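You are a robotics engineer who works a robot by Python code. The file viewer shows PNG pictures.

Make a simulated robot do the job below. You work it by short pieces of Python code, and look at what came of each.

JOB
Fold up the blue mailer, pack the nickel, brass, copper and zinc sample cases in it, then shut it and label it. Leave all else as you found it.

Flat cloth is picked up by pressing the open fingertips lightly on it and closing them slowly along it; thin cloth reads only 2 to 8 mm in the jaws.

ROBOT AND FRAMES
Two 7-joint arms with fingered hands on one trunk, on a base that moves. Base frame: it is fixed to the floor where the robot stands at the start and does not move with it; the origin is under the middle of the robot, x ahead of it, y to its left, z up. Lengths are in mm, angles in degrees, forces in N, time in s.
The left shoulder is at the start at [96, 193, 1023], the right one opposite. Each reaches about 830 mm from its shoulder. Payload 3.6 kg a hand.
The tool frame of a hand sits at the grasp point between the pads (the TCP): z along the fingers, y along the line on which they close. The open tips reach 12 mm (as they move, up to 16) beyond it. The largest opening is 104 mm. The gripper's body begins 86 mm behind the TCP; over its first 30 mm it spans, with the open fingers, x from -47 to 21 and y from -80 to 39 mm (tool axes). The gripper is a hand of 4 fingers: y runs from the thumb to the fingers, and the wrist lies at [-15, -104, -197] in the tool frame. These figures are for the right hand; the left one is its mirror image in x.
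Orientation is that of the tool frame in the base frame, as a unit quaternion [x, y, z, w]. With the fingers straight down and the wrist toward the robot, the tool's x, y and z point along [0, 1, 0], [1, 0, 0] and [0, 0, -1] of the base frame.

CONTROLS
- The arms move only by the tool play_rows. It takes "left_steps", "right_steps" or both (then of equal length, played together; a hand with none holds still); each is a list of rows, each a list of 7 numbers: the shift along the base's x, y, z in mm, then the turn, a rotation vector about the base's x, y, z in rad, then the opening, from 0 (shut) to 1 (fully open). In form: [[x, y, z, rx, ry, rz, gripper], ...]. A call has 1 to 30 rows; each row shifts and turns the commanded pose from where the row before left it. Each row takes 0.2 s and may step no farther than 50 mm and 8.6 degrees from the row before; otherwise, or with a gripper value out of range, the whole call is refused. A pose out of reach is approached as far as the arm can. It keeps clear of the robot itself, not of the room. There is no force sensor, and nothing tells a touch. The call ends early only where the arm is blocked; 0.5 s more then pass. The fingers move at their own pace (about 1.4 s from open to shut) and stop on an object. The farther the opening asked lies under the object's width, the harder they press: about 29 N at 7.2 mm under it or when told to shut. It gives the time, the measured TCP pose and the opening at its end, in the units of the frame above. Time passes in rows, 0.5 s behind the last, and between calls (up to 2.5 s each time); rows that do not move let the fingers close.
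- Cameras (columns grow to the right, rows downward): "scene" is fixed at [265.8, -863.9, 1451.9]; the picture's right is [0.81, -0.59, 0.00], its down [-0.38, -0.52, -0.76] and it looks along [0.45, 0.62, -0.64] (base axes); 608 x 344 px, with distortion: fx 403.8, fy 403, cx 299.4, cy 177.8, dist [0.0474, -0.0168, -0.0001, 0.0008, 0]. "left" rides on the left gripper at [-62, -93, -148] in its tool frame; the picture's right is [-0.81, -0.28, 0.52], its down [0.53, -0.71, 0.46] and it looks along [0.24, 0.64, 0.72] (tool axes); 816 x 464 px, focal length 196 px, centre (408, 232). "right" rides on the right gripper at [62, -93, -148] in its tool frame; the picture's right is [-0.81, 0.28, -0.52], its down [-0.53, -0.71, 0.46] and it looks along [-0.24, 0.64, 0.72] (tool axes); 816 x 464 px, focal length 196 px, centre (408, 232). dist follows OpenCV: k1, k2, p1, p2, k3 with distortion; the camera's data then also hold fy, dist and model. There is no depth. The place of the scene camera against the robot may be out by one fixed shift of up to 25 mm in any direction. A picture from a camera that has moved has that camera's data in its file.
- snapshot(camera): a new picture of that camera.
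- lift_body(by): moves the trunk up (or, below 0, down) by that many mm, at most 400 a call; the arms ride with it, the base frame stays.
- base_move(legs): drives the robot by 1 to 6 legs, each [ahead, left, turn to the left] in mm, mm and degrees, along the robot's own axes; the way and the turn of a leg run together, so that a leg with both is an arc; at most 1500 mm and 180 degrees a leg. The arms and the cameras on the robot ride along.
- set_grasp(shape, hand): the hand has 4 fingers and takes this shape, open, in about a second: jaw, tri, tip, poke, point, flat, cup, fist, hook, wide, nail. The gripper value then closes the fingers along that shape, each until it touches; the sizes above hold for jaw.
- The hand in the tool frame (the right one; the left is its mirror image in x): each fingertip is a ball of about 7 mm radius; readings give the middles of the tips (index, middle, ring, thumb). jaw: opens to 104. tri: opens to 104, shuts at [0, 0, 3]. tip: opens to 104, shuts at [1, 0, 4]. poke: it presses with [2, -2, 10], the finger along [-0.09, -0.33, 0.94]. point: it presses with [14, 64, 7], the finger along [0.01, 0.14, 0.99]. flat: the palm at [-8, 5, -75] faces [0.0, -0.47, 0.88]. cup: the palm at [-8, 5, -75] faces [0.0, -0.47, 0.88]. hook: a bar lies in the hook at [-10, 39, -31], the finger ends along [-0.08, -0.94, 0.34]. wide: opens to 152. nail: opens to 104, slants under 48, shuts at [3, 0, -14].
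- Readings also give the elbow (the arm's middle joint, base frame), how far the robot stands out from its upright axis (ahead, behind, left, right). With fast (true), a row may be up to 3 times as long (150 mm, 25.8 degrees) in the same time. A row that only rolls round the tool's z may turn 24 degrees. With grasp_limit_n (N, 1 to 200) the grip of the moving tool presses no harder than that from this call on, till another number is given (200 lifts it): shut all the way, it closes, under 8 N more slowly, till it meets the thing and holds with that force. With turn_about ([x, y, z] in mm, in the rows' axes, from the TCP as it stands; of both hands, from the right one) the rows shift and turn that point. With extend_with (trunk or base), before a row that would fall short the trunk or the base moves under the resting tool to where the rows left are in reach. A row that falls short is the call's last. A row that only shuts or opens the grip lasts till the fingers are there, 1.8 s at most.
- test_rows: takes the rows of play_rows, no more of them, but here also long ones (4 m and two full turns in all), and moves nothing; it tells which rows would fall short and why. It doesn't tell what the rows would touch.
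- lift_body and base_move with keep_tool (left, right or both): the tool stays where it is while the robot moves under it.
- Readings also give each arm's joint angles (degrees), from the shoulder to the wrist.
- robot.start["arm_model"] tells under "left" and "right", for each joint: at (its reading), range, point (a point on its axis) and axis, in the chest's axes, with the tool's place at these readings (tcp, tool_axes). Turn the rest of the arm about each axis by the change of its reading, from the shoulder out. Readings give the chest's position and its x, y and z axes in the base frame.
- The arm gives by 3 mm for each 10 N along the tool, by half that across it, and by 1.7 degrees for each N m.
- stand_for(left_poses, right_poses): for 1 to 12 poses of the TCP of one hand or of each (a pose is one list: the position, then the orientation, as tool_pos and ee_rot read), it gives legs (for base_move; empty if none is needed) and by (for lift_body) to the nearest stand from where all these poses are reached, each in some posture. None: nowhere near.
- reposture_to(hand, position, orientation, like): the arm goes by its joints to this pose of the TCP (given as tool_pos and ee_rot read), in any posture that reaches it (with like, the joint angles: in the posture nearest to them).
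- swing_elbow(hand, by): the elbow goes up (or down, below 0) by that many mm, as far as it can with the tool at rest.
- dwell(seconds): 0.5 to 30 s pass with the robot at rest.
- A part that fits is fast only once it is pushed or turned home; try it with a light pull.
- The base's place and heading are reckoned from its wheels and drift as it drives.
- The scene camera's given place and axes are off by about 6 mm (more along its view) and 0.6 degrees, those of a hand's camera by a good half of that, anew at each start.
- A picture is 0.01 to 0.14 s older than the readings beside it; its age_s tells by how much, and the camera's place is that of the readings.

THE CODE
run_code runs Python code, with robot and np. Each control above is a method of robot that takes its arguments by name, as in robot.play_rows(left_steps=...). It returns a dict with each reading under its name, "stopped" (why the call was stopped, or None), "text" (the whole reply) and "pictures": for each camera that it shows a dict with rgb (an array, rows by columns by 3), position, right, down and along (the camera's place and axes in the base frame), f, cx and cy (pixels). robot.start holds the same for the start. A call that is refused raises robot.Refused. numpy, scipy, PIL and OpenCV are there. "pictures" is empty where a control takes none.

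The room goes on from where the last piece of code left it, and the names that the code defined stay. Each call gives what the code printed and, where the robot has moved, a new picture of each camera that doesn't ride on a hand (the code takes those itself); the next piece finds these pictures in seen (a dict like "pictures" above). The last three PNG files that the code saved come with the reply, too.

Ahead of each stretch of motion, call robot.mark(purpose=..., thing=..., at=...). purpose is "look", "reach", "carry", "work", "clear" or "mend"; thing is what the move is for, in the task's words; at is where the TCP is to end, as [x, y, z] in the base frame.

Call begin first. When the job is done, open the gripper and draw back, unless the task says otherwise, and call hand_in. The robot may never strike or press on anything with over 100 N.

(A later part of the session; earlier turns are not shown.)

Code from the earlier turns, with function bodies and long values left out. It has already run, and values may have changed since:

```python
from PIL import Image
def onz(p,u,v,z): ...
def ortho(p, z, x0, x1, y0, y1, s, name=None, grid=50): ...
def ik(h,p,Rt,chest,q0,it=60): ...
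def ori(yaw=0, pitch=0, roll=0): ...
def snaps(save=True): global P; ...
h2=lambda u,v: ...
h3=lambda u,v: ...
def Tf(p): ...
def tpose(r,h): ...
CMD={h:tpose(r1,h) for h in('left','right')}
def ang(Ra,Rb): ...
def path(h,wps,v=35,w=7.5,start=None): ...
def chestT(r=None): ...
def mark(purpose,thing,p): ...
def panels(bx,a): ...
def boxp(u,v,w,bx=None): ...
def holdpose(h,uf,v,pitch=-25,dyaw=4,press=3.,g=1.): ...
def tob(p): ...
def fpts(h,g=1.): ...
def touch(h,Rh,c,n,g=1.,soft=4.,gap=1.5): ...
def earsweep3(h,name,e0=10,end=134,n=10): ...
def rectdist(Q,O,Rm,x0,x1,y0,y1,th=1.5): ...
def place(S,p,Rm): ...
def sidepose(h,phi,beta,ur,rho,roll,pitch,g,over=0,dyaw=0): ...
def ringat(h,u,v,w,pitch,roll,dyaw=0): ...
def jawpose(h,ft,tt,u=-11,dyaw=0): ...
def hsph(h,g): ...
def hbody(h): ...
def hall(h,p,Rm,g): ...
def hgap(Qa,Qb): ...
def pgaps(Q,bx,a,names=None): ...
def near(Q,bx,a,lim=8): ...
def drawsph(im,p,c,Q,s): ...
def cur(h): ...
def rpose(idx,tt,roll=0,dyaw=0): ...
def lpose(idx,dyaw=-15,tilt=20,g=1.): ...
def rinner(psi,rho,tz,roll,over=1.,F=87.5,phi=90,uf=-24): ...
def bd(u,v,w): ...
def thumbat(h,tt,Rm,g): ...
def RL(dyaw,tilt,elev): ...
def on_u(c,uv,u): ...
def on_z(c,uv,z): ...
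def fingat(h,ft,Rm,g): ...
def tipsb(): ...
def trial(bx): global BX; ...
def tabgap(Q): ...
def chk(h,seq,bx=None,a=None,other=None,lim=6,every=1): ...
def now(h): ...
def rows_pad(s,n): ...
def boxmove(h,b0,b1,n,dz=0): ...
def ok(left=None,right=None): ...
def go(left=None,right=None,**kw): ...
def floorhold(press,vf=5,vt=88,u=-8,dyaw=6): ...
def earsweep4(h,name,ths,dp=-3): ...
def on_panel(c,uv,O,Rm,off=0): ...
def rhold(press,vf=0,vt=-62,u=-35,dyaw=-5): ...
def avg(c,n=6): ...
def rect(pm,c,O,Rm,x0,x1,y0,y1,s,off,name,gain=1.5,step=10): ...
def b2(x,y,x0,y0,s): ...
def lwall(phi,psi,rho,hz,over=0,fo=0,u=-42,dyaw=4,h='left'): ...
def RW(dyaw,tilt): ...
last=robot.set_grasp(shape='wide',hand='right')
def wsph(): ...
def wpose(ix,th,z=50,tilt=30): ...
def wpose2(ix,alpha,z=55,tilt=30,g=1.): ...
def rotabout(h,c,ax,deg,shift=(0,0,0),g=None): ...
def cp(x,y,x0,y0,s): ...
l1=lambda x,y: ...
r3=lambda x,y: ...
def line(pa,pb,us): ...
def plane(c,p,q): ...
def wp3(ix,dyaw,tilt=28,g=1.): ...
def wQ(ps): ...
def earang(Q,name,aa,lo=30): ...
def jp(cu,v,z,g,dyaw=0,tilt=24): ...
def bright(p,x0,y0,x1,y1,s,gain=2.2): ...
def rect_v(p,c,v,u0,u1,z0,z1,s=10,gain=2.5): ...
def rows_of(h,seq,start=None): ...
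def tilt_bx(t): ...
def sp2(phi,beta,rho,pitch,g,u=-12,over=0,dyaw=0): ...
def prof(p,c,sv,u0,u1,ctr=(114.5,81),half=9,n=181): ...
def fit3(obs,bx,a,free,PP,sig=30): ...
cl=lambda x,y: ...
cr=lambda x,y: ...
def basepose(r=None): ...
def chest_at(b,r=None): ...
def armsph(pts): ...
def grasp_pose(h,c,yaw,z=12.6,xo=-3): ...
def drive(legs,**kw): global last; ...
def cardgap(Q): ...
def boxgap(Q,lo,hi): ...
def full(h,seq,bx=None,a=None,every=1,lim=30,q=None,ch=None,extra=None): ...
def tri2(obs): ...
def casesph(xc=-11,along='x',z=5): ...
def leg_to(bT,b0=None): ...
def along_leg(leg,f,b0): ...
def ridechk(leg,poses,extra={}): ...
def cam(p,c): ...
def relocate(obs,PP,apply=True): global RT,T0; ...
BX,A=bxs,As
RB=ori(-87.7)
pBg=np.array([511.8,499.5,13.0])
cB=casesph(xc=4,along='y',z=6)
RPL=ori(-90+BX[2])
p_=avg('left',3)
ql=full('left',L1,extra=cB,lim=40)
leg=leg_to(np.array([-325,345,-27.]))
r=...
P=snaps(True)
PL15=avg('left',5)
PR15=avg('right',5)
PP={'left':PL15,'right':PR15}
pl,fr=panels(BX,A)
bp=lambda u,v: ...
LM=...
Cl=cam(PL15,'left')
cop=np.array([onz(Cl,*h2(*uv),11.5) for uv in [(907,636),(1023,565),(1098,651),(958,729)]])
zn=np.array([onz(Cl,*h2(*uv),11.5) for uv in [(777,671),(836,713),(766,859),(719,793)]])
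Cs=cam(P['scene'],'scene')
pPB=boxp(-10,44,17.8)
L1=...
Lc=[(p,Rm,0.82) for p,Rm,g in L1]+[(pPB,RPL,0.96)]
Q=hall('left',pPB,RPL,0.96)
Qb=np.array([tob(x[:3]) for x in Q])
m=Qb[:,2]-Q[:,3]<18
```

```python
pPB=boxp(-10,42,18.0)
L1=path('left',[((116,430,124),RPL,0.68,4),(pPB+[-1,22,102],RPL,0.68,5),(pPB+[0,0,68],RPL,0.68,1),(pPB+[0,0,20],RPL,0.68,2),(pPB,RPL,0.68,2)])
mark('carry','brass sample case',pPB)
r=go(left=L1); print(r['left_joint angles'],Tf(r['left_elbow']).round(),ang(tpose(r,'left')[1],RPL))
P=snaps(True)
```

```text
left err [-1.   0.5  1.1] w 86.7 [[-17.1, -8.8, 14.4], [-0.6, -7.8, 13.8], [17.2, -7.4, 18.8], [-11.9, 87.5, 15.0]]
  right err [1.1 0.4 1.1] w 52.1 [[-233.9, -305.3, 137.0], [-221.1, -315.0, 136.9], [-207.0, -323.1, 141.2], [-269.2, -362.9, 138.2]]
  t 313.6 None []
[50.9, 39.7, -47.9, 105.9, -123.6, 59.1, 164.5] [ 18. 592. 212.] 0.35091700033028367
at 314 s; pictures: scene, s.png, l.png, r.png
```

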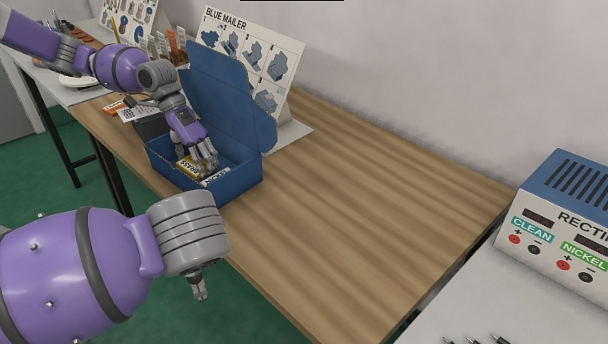

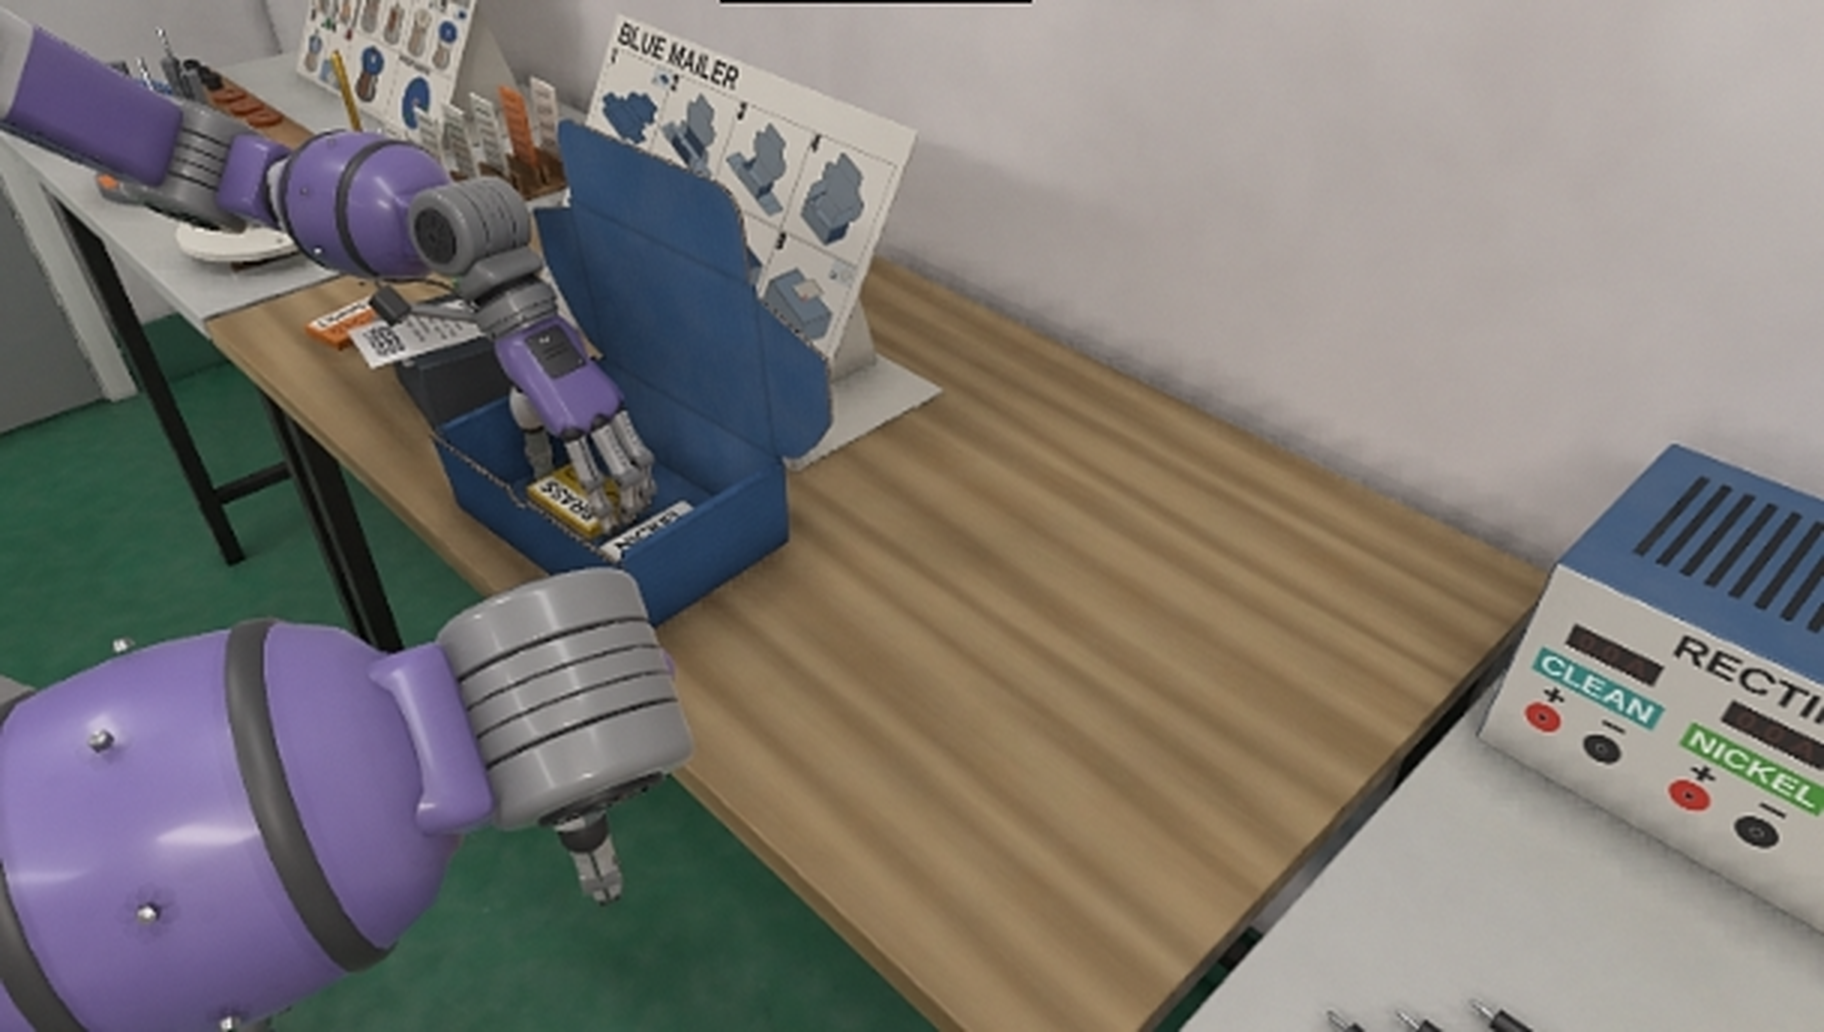

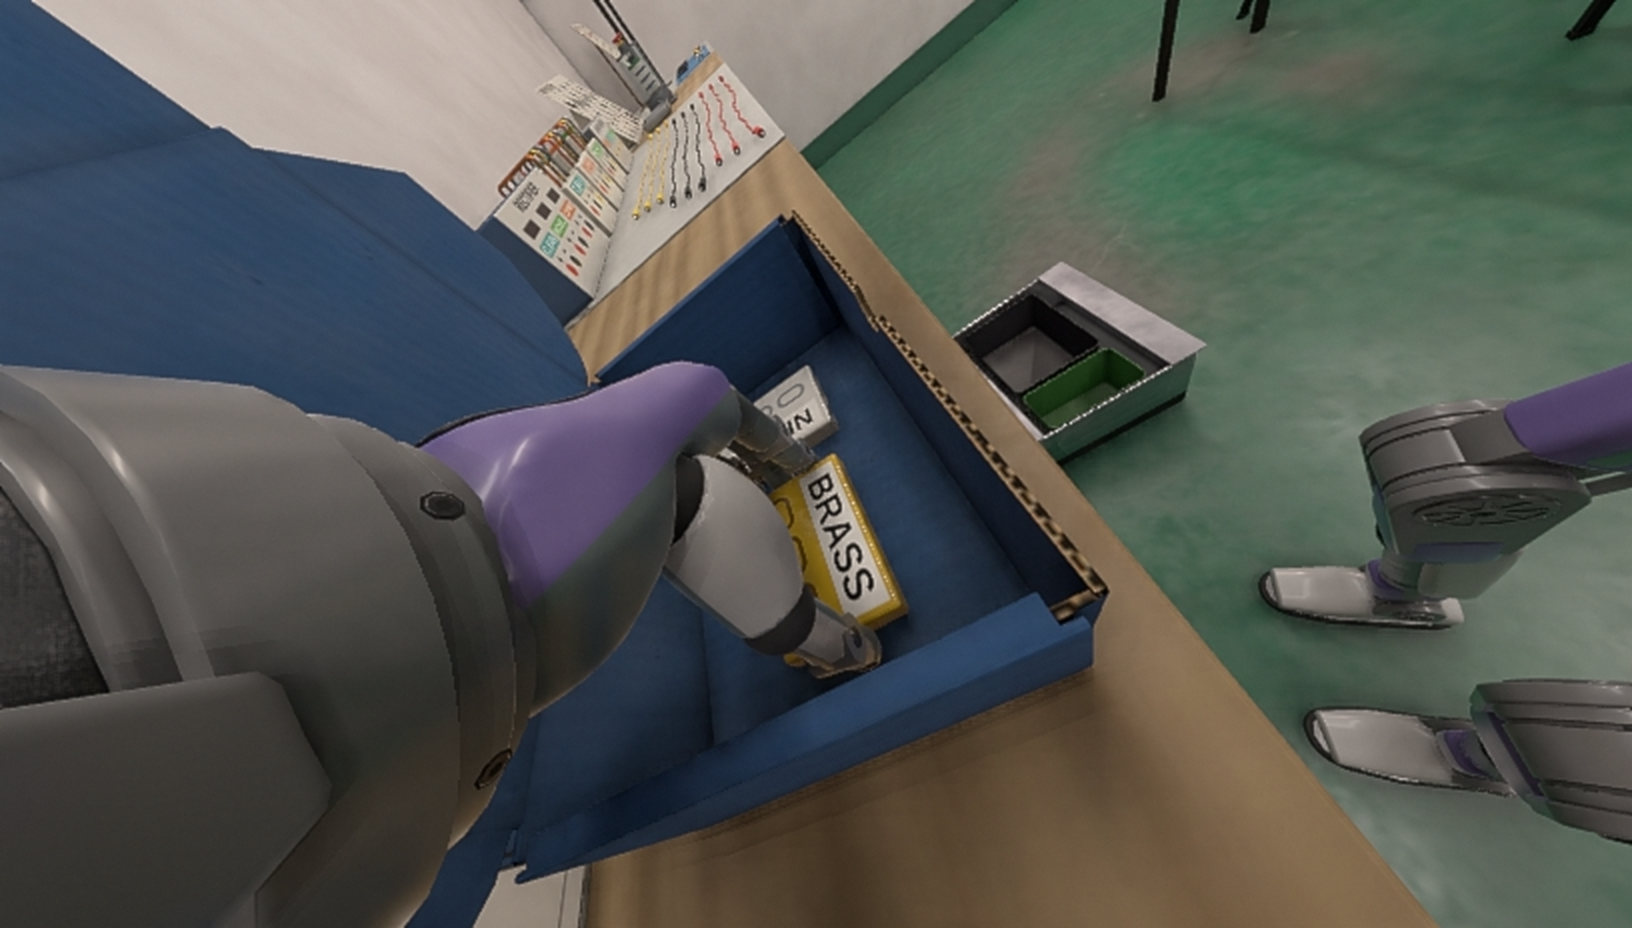

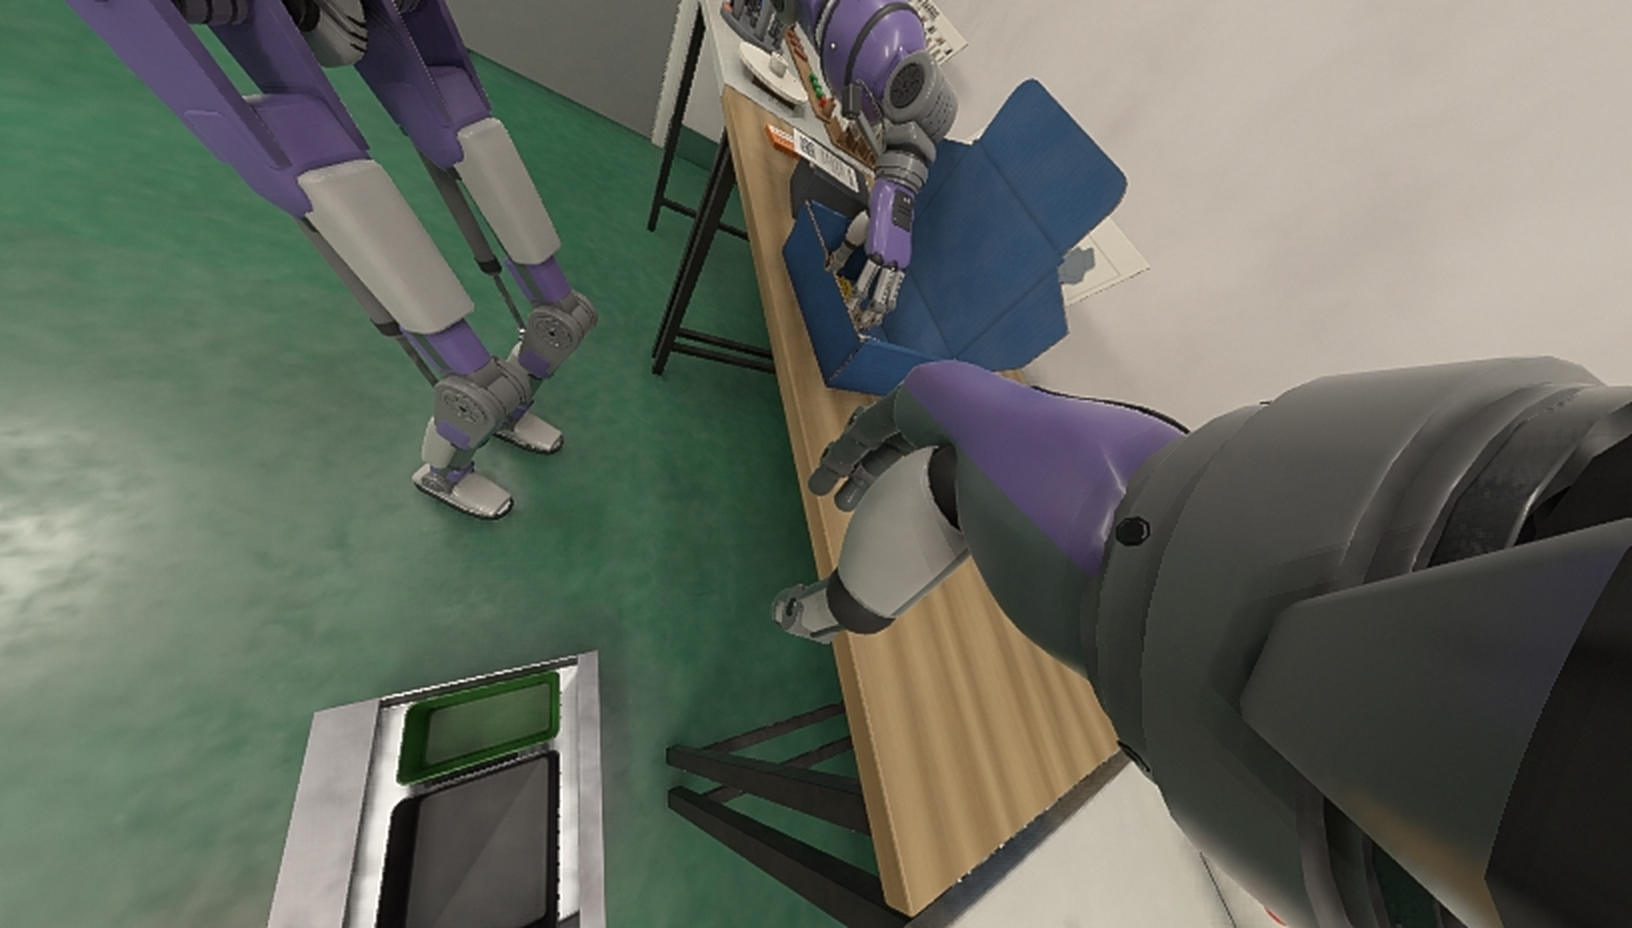

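```python
q0=np.array(last['left_joint angles']); ch=chestT()
for v in (-50,42):
  for yaw in (-110,-87,-60,-30,3):
    p=boxp(-8,v,30); out=[]
    for pp_ in (p+[0,0,80],p):
        q,e,er,mg,pts=ik('left',pp_,ori(yaw),ch,q0,it=80); out.append((q.round().astype(int).tolist(),round(mg),pts[3].round().tolist()))
    print(v,yaw,out,near(hall('left',p,ori(yaw),0.65),BX,A,20))
```

```text
-50 -110 [([82, 30, -67, 90, -97, 64, 147], 25, [94.0, 498.0, 291.0]), ([74, 27, -67, 82, -101, 59, 139], 33, [72.0, 491.0, 252.0])] {'base': 14.5, 'eFR': -2.4, 'eBR': 1.7, 'oR': -2.7, 'sR': -8.4, 'iR': -8.7, 'lid': -19.1, 'tuck': -19.1}
-50 -87 [([55, 12, -29, 101, -137, 87, 160], 12, [-1.0, 456.0, 177.0]), ([49, 12, -31, 93, -140, 76, 153], 19, [-26.0, 467.0, 158.0])] {'base': 14.5, 'eFR': 1.9, 'eBR': 2.0, 'oR': 4.0, 'sR': -2.0, 'iR': -2.0}
-50 -60 [([45, -2, -21, 109, -164, 93, 172], 0, [-72.0, 412.0, 146.0]), ([39, 2, -24, 101, -164, 78, 172], 0, [-90.0, 440.0, 132.0])] {'base': 14.5, 'eFR': 13.4, 'eBR': 5.0, 'oR': 7.1, 'sR': 1.9, 'iR': 1.1}
-50 -30 [([35, -12, -22, 120, -164, 93, 172], 0, [-142.0, 386.0, 134.0]), ([27, -16, -17, 113, -164, 79, 172], 0, [-189.0, 388.0, 130.0])] {'base': 14.5, 'B': 18.6, 'sR': 17.4, 'iR': 17.0, 'lid': 18.6}
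-50 3 [([12, -23, -27, 139, -164, 87, 172], 0, [-275.0, 387.0, 143.0]), ([9, -23, -14, 123, -164, 69, 172], 0, [-284.0, 398.0, 142.0])] {'base': 14.5, 'F': 19.5}
42 -110 [([77, 46, -65, 105, -93, 63, 145], 27, [82.0, 588.0, 299.0]), ([66, 42, -61, 97, -99, 60, 137], 35, [57.0, 579.0, 251.0])] {'base': 14.5, 'lid': -8.7, 'tuck': -4.8, 'wL': -12.8}
42 -87 [([45, 23, -20, 115, -130, 90, 158], 14, [-18.0, 533.0, 165.0]), ([37, 21, -21, 107, -134, 80, 149], 23, [-54.0, 538.0, 145.0])] {'base': 14.5, 'iL': 18.6}
42 -60 [([35, 4, -11, 123, -161, 99, 168], 3, [-97.0, 465.0, 126.0]), ([27, 2, -9, 115, -164, 84, 160], 0, [-141.0, 476.0, 115.0])] {'base': 14.5}
42 -30 [([28, -5, -14, 131, -164, 98, 172], 0, [-154.0, 435.0, 119.0]), ([20, -9, -10, 123, -164, 82, 172], 0, [-204.0, 439.0, 116.0])] {'base': 14.5, 'B': 18.6, 'lid': 18.6}
42 3 [([11, -23, -20, 144, -164, 93, 172], 0, [-276.0, 391.0, 142.0]), ([4, -23, -10, 135, -164, 74, 172], 0, [-303.0, 409.0, 145.0])] {'base': 14.5, 'F': 19.5}
at 314 s; pictures: none, as the robot has not moved
```

```python
def lgrasp(c,yaw,z=12.2,xo=5):
    Rm=ori(yaw); return np.array([c[0],c[1],z])-Rm@[xo,0,0],Rm
pC,RC=lgrasp((118.4,631.8),-81.2)
L0=path('left',[(pPB,RPL,0.94,2)])
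L1=path('left',[(pPB+[0,-2,45],RPL,0.9,2),(pPB+[-1,16,102],RPL,0.78,2),((112,400,128),RPL,0.72,4),((113,575,112),RC,0.72,4),(pC+[0,-3,50],RC,0.72,2),(pC+[0,0,26],RC,0.72,1)],start=L0[-1])
full('left',L0+L1,lim=22,every=1)
print(ok(left=L0+L1))
```

```text
l 0 [109, 217, 18] [42, 31, -34, 106, -129, 69, 157] e 0 0 mg 15 el [-20, 573, 173] {'hand-base': 2.5, 'arm-wL': 17.8, 'tab': 6.4}
   l 1 [109, 217, 18] [38, 25, -26, 106, -132, 74, 152] e 0 0 mg 20 el [-42, 556, 155] {'hand-base': 2.5, 'arm-wL': 17.8, 'tab': 6.4}
   l 2 [109, 216, 40] [39, 23, -22, 108, -133, 80, 152] e 0 0 mg 20 el [-46, 543, 150] {'hand-iL': 5.9, 'arm-wL': 22.2}
   l 3 [109, 215, 63] [40, 21, -21, 111, -133, 84, 153] e 0 0 mg 19 el [-42, 536, 151] {'hand-iL': 7.9, 'arm-tuck': 23.7}
   l 4 [108, 224, 92] [41, 23, -19, 115, -131, 89, 156] e 0 0 mg 16 el [-32, 539, 157] {'hand-sL': 4.8, 'arm-tuck': 29.0}
   l 5 [108, 233, 120] [44, 25, -18, 118, -128, 92, 159] e 0 0 mg 13 el [-19, 544, 166] {'arm-tuck': 41.0}
   l 6 [109, 275, 122] [39, 32, -14, 122, -122, 90, 158] e 0 0 mg 14 el [-25, 586, 174] {}
   l 7 [110, 316, 124] [34, 39, -9, 124, -115, 87, 156] e 0 0 mg 16 el [-32, 631, 190] {}
   l 8 [111, 358, 126] [27, 47, -3, 126, -108, 82, 154] e 0 0 mg 18 el [-44, 676, 216] {}
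   l 9 [112, 400, 128] [18, 56, 5, 126, -100, 76, 149] e 0 0 mg 18 el [-59, 720, 251] {}
   l 10 [112, 444, 124] [2, 62, 17, 125, -94, 69, 143] e 0 0 mg 19 el [-83, 753, 285] {}
   l 11 [112, 488, 120] [-12, 61, 30, 123, -89, 68, 136] e 0 0 mg 21 el [-112, 770, 299] {}
   l 12 [113, 531, 116] [-20, 58, 40, 119, -85, 71, 128] e 0 0 mg 25 el [-139, 777, 300] {}
   l 13 [113, 575, 112] [-24, 55, 46, 115, -82, 74, 121] e 0 0 mg 29 el [-160, 780, 300] {}
   l 14 [113, 602, 87] [-25, 54, 45, 109, -81, 73, 113] e 0 0 mg 35 el [-168, 779, 297] {}
   l 15 [113, 628, 62] [-25, 53, 44, 103, -80, 73, 106] e 0 0 mg 41 el [-172, 778, 294] {}
   l 16 [113, 631, 38] [-24, 53, 39, 100, -80, 70, 103] e 0 0 mg 42 el [-169, 776, 290] {}
True
at 314 s; pictures: scene
```

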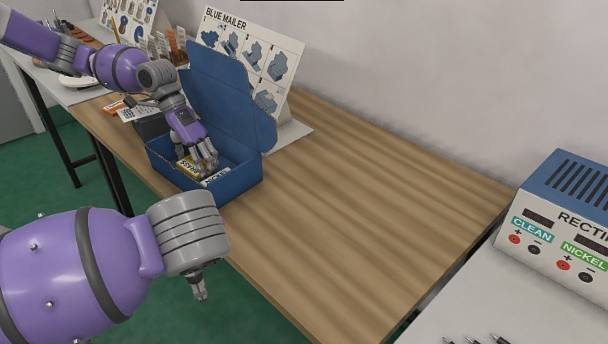

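```python
L1=path('left',[(pPB+[0,-2,40],RPL,0.9,2),(pPB+[0,-1,84],RPL,0.78,1),(pPB+[0,38,108],RPL,0.74,1),((112,400,128),RPL,0.72,4),((113,575,112),RC,0.72,4),(pC+[0,-3,50],RC,0.72,2),(pC+[0,0,26],RC,0.72,1)],start=L0[-1])
chk('left',L1,lim=8)
mark('clear','brass sample case',pPB+[0,0,84])
r=go(left=L0)
mark('reach','copper sample case',pC)
r=go(left=L1); print(r['left_joint angles'],Tf(r['left_elbow']).round())
P=snaps(True)
ortho(cam(P['left'],'left'),11.5,40,200,550,720,6,'a.png')
print(tpose(r,'left')[0].round(1))
```

```text
left 0 {'iL': 6.4}
    left 1 {'iL': 7.9}
  left err [-1.3  0.8  0.9] w 94.7 [[-17.6, -11.9, 14.6], [-0.5, -14.1, 14.8], [16.6, -14.4, 19.8], [-10.8, 98.4, 16.9]]
  right err [1.  0.4 1.1] w 52.1 [[-234.0, -305.3, 137.0], [-221.2, -314.9, 136.9], [-207.1, -323.1, 141.2], [-269.3, -362.9, 138.2]]
  t 315.6 None []
  left err [0.4 0.  0.2] w 76.7 [[16.6, 411.3, 34.9], [33.5, 411.0, 34.2], [50.1, 412.9, 38.4], [14.4, 500.1, 35.0]]
  right err [1.1 0.4 1.2] w 52.1 [[-233.9, -305.3, 137.1], [-221.1, -315.0, 137.0], [-207.0, -323.1, 141.3], [-269.2, -362.9, 138.3]]
  t 319.3 None []
[54.9, 102.8, -84.4, 99.9, -19.9, 35.0, 66.7] [-63. 780. 461.]
[113.9 631.1  38.4]
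at 319 s; pictures: scene, l.png, r.png, a.png
```

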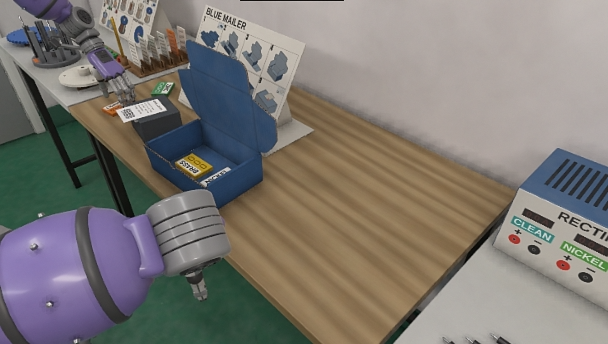

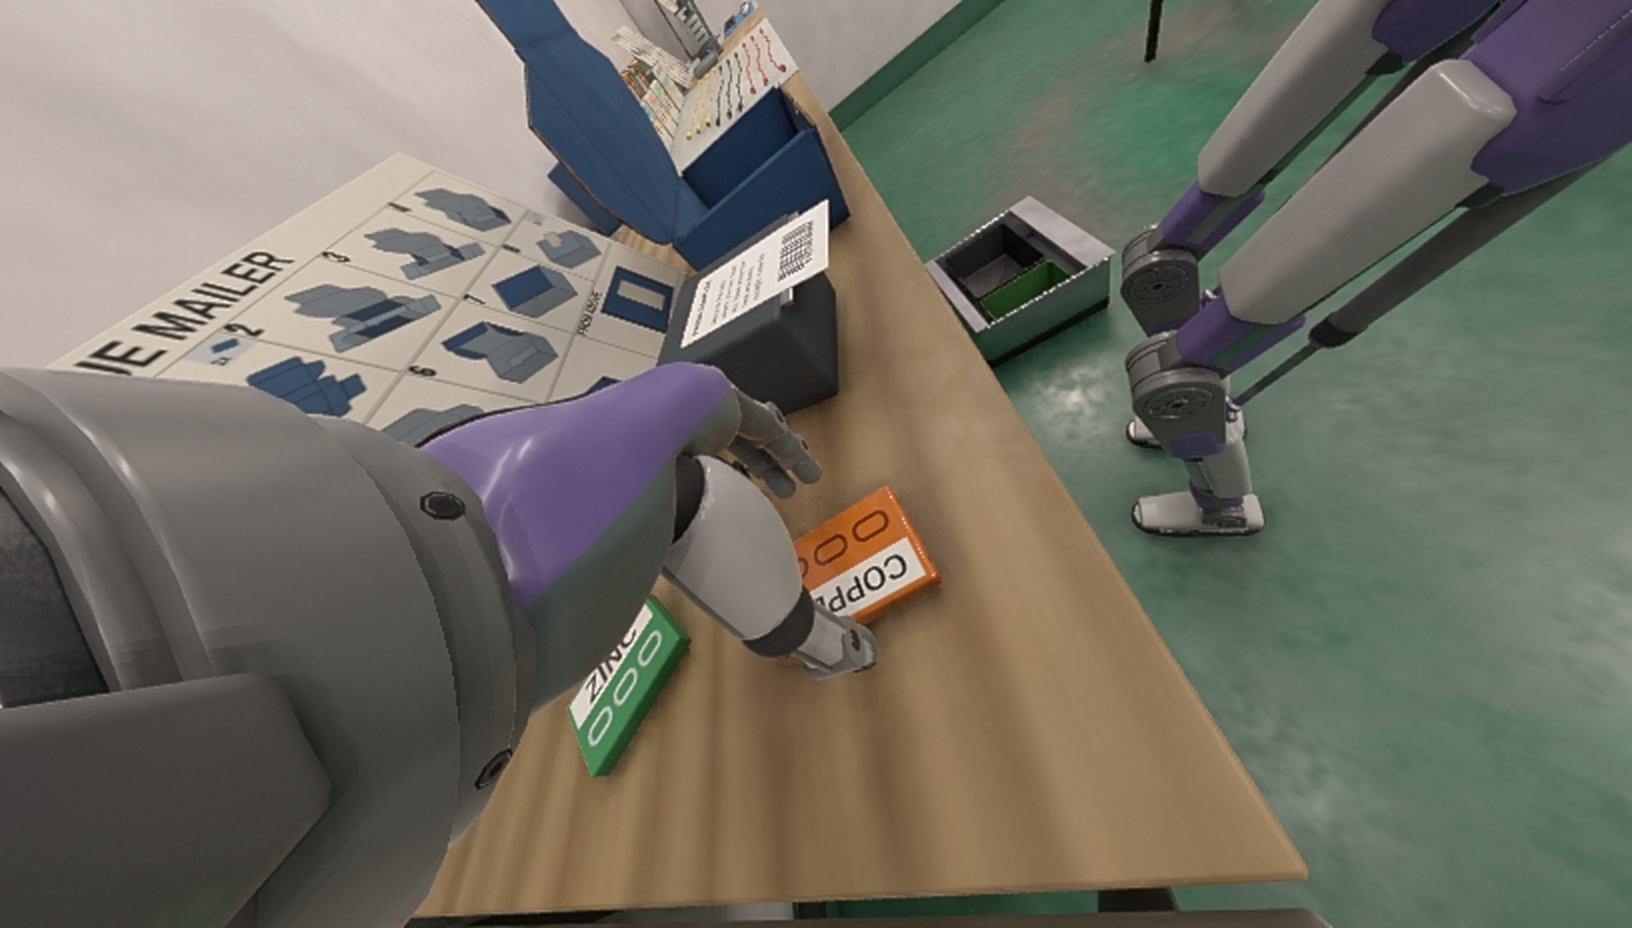

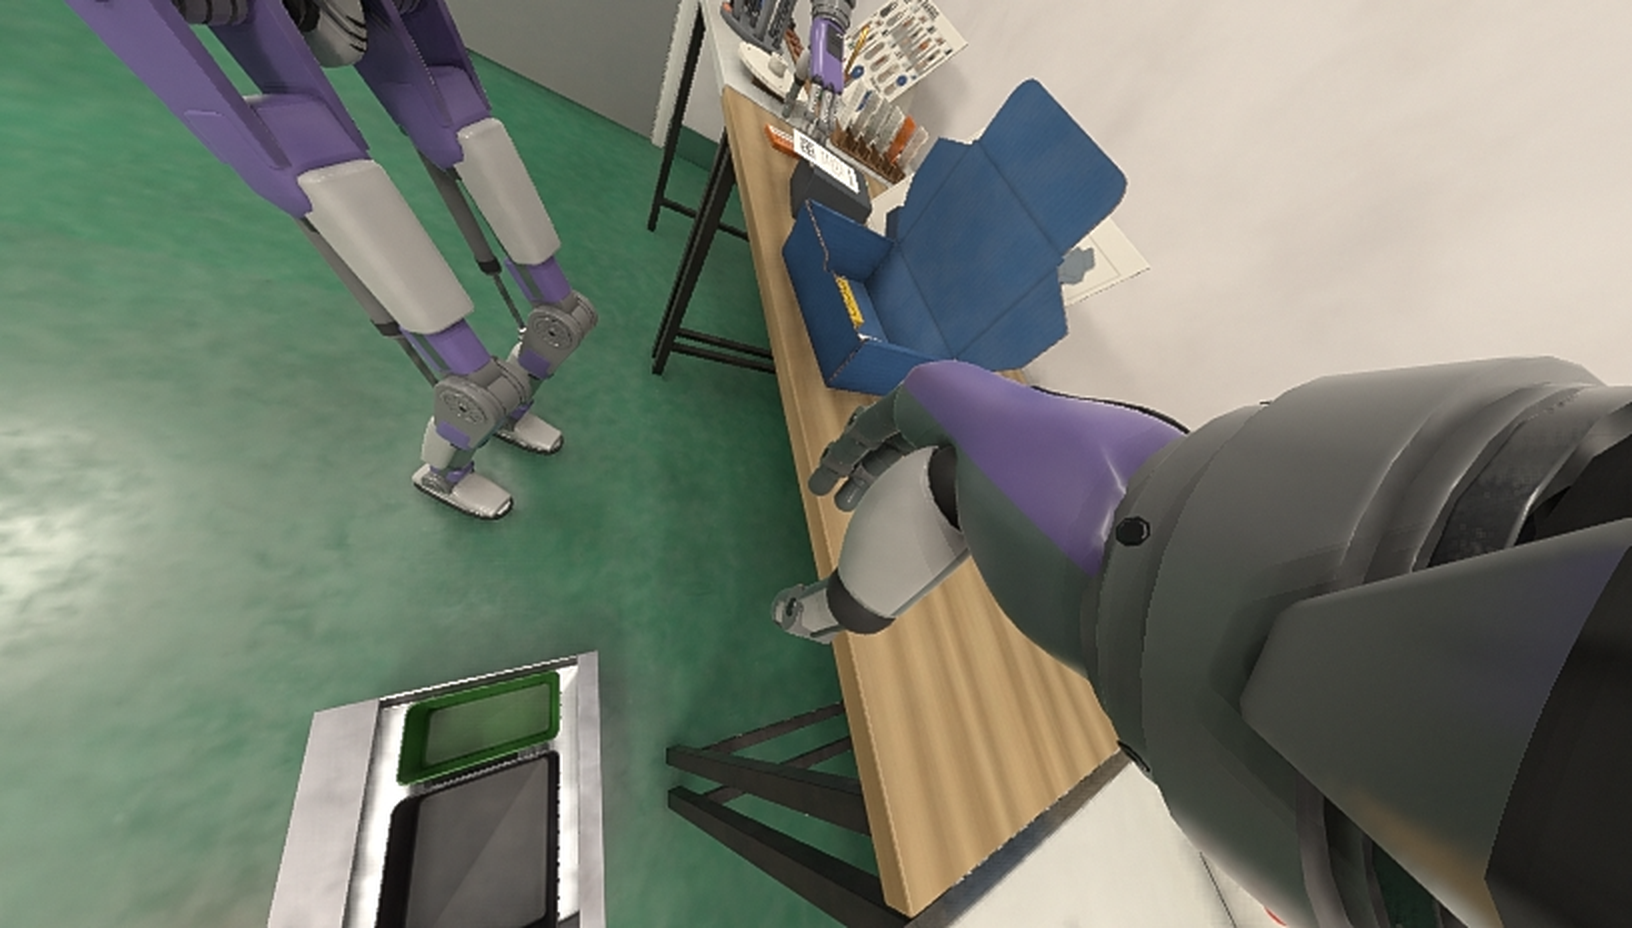

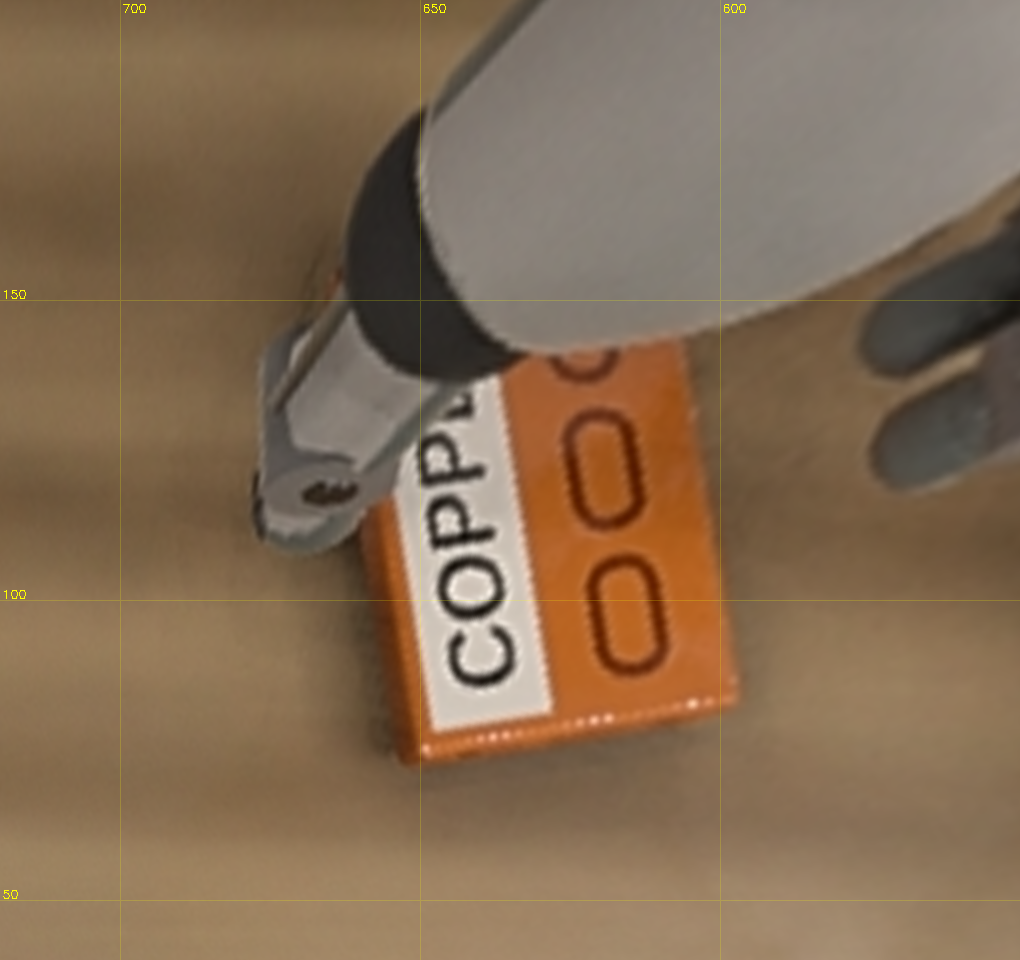

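```python
Cs=cam(avg('scene',4),'scene'); Image.fromarray(np.asarray(bright(avg('scene',4),160,140,250,200,14,1.2))).save('a.png')
pC,RC=lgrasp((120,630.4),-81,z=12.2)
mark('reach','copper sample case',pC)
r=go(left=path('left',[(pC,RC,0.72,2),(pC,RC,0.38,1)]),grasp_limit_n=12)
zC=tpose(r,'left')[0][2]; print('z',zC,[round((tpose(r,'left')[0]+tpose(r,'left')[1]@np.array(t))[2],1) for t in r['left_fingertips']])
pPC=boxp(-10,42,zC+15.4)
if 44<r['left_gripper_width']<56:
    mark('carry','copper sample case',pPC)
    r=go(left=path('left',[(pC+[0,-2,22],RC,0.38,2)]))
    p_=avg('left',2); Image.fromarray(np.asarray(bright(p_,340,200,480,350,6,1.3))).save('b.png')
```

```text
left err [ 0.5 -0.2  0.1] w 49.8 [[17.3, 422.2, 8.5], [34.5, 424.2, 8.3], [50.7, 425.2, 11.0], [16.5, 488.1, 8.6]]
  right err [1.  0.5 1.1] w 52.1 [[-234.0, -305.2, 137.0], [-221.2, -314.8, 136.9], [-207.1, -323.0, 141.2], [-269.3, -362.8, 138.2]]
  t 321.2 None []
z 12.300000000000066 [np.float64(8.5), np.float64(8.3), np.float64(11.0), np.float64(8.6)]
  left err [-0.1  0.2  0.1] w 47.9 [[16.3, 421.3, 30.5], [32.7, 423.0, 30.2], [49.7, 424.3, 34.7], [15.9, 486.5, 30.6]]
  right err [1.  0.4 1.2] w 52.1 [[-234.0, -305.3, 137.1], [-221.2, -314.9, 137.0], [-207.1, -323.1, 141.3], [-269.3, -362.9, 138.3]]
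  t 322.0 None []
at 322 s; pictures: scene, a.png, b.png
```

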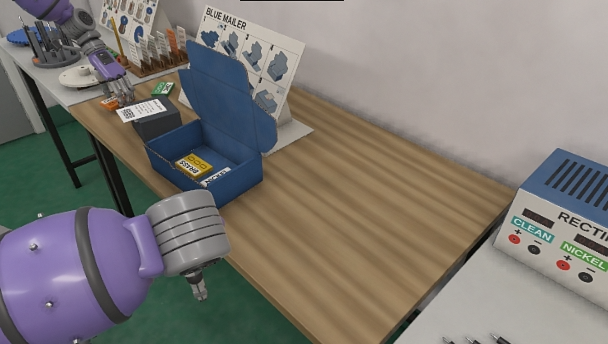

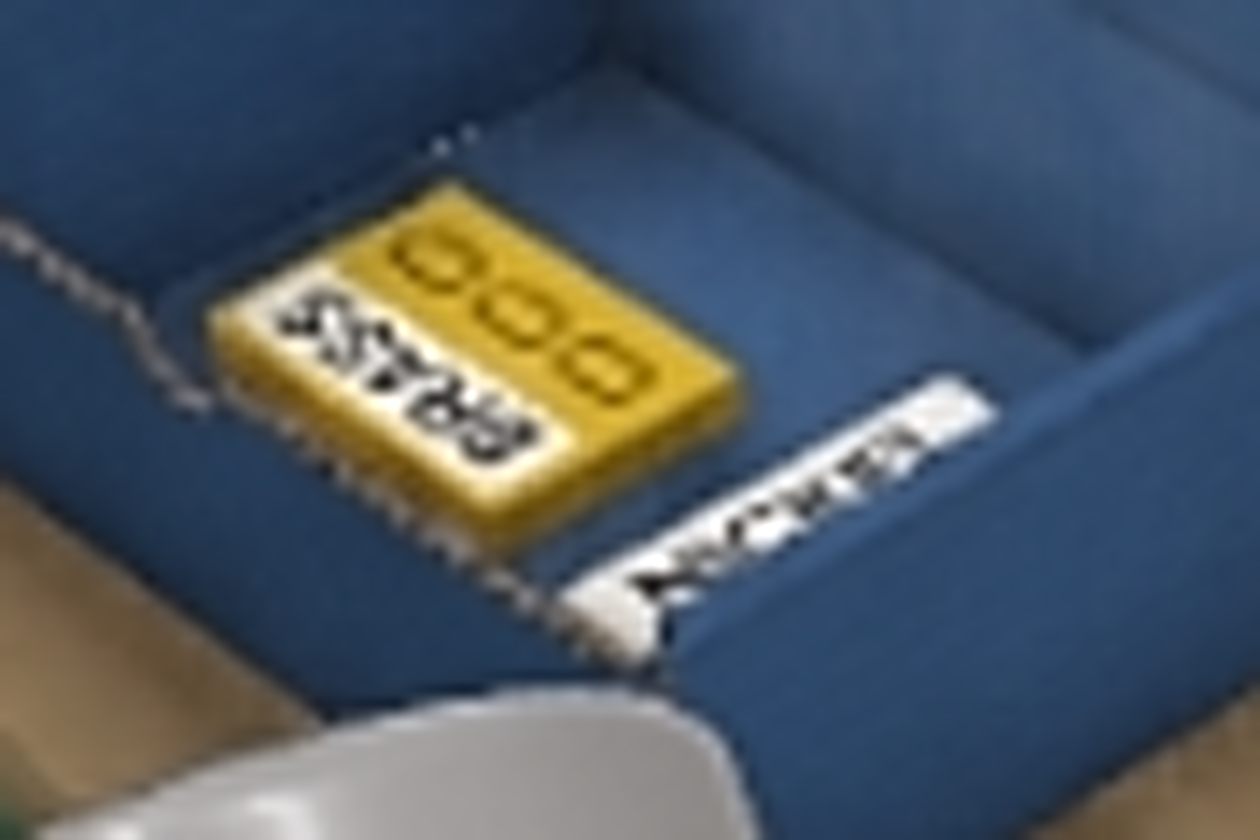

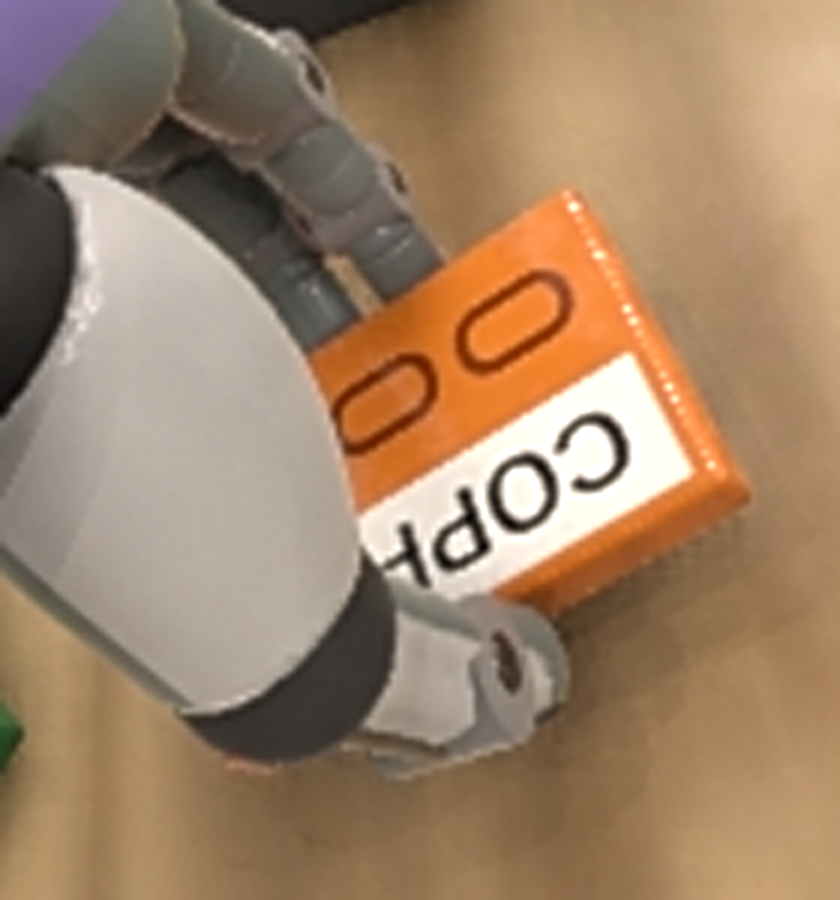

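```python
print([tob(onz(Cs,*cp(*uv,160,140,14),16)).round(1) for uv in [(205,322),(447,180),(745,372),(492,508)]])
cC=casesph(xc=5,along='x',z=6)
L1=path('left',[((114,612,85),RC,0.38,2),((114,545,122),RC,0.38,2),((114,400,128),RPL,0.38,4),(pPC+[-1,26,92],RPL,0.38,4),(pPC+[0,0,60],RPL,0.38,1),(pPC+[0,0,18],RPL,0.38,2),(pPC,RPL,0.38,2)])
bad=[(i,boxgap(np.vstack([hall('left',*s),place(cC,s[0],s[1])]),(30,396,0),(192,522,74)),near(place(cC,s[0],s[1]),BX,A,15)) for i,s in enumerate(L1)]; print([b for b in bad if b[1]<25 or b[2]])
mark('carry','copper sample case',pPC)
r=go(left=L1); print(r['left_joint angles'],Tf(r['left_elbow']).round())
P=snaps(True)
```

```text
[array([-36.4,  83. ,  16. ]), array([18.7, 87. , 16. ]), array([19.4,  1. , 16. ]), array([-33.8,   2.6,  16. ])]
[(16, np.float64(117.4), {'base': 9.7})]
  left err [ 0.  -0.3 -1.4] w 47.1 [[-15.9, 11.6, 22.5], [0.6, 11.8, 22.1], [17.5, 11.6, 26.0], [-11.1, 76.9, 23.1]]
  right err [0.9 0.5 1.3] w 52.1 [[-234.1, -305.2, 137.2], [-221.3, -314.8, 137.1], [-207.2, -323.0, 141.4], [-269.4, -362.8, 138.4]]
  t 325.7 None []
[48.0, 37.2, -42.6, 106.8, -125.2, 63.1, 163.2] [  5. 589. 199.]
at 326 s; pictures: scene, s.png, l.png, r.png
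```

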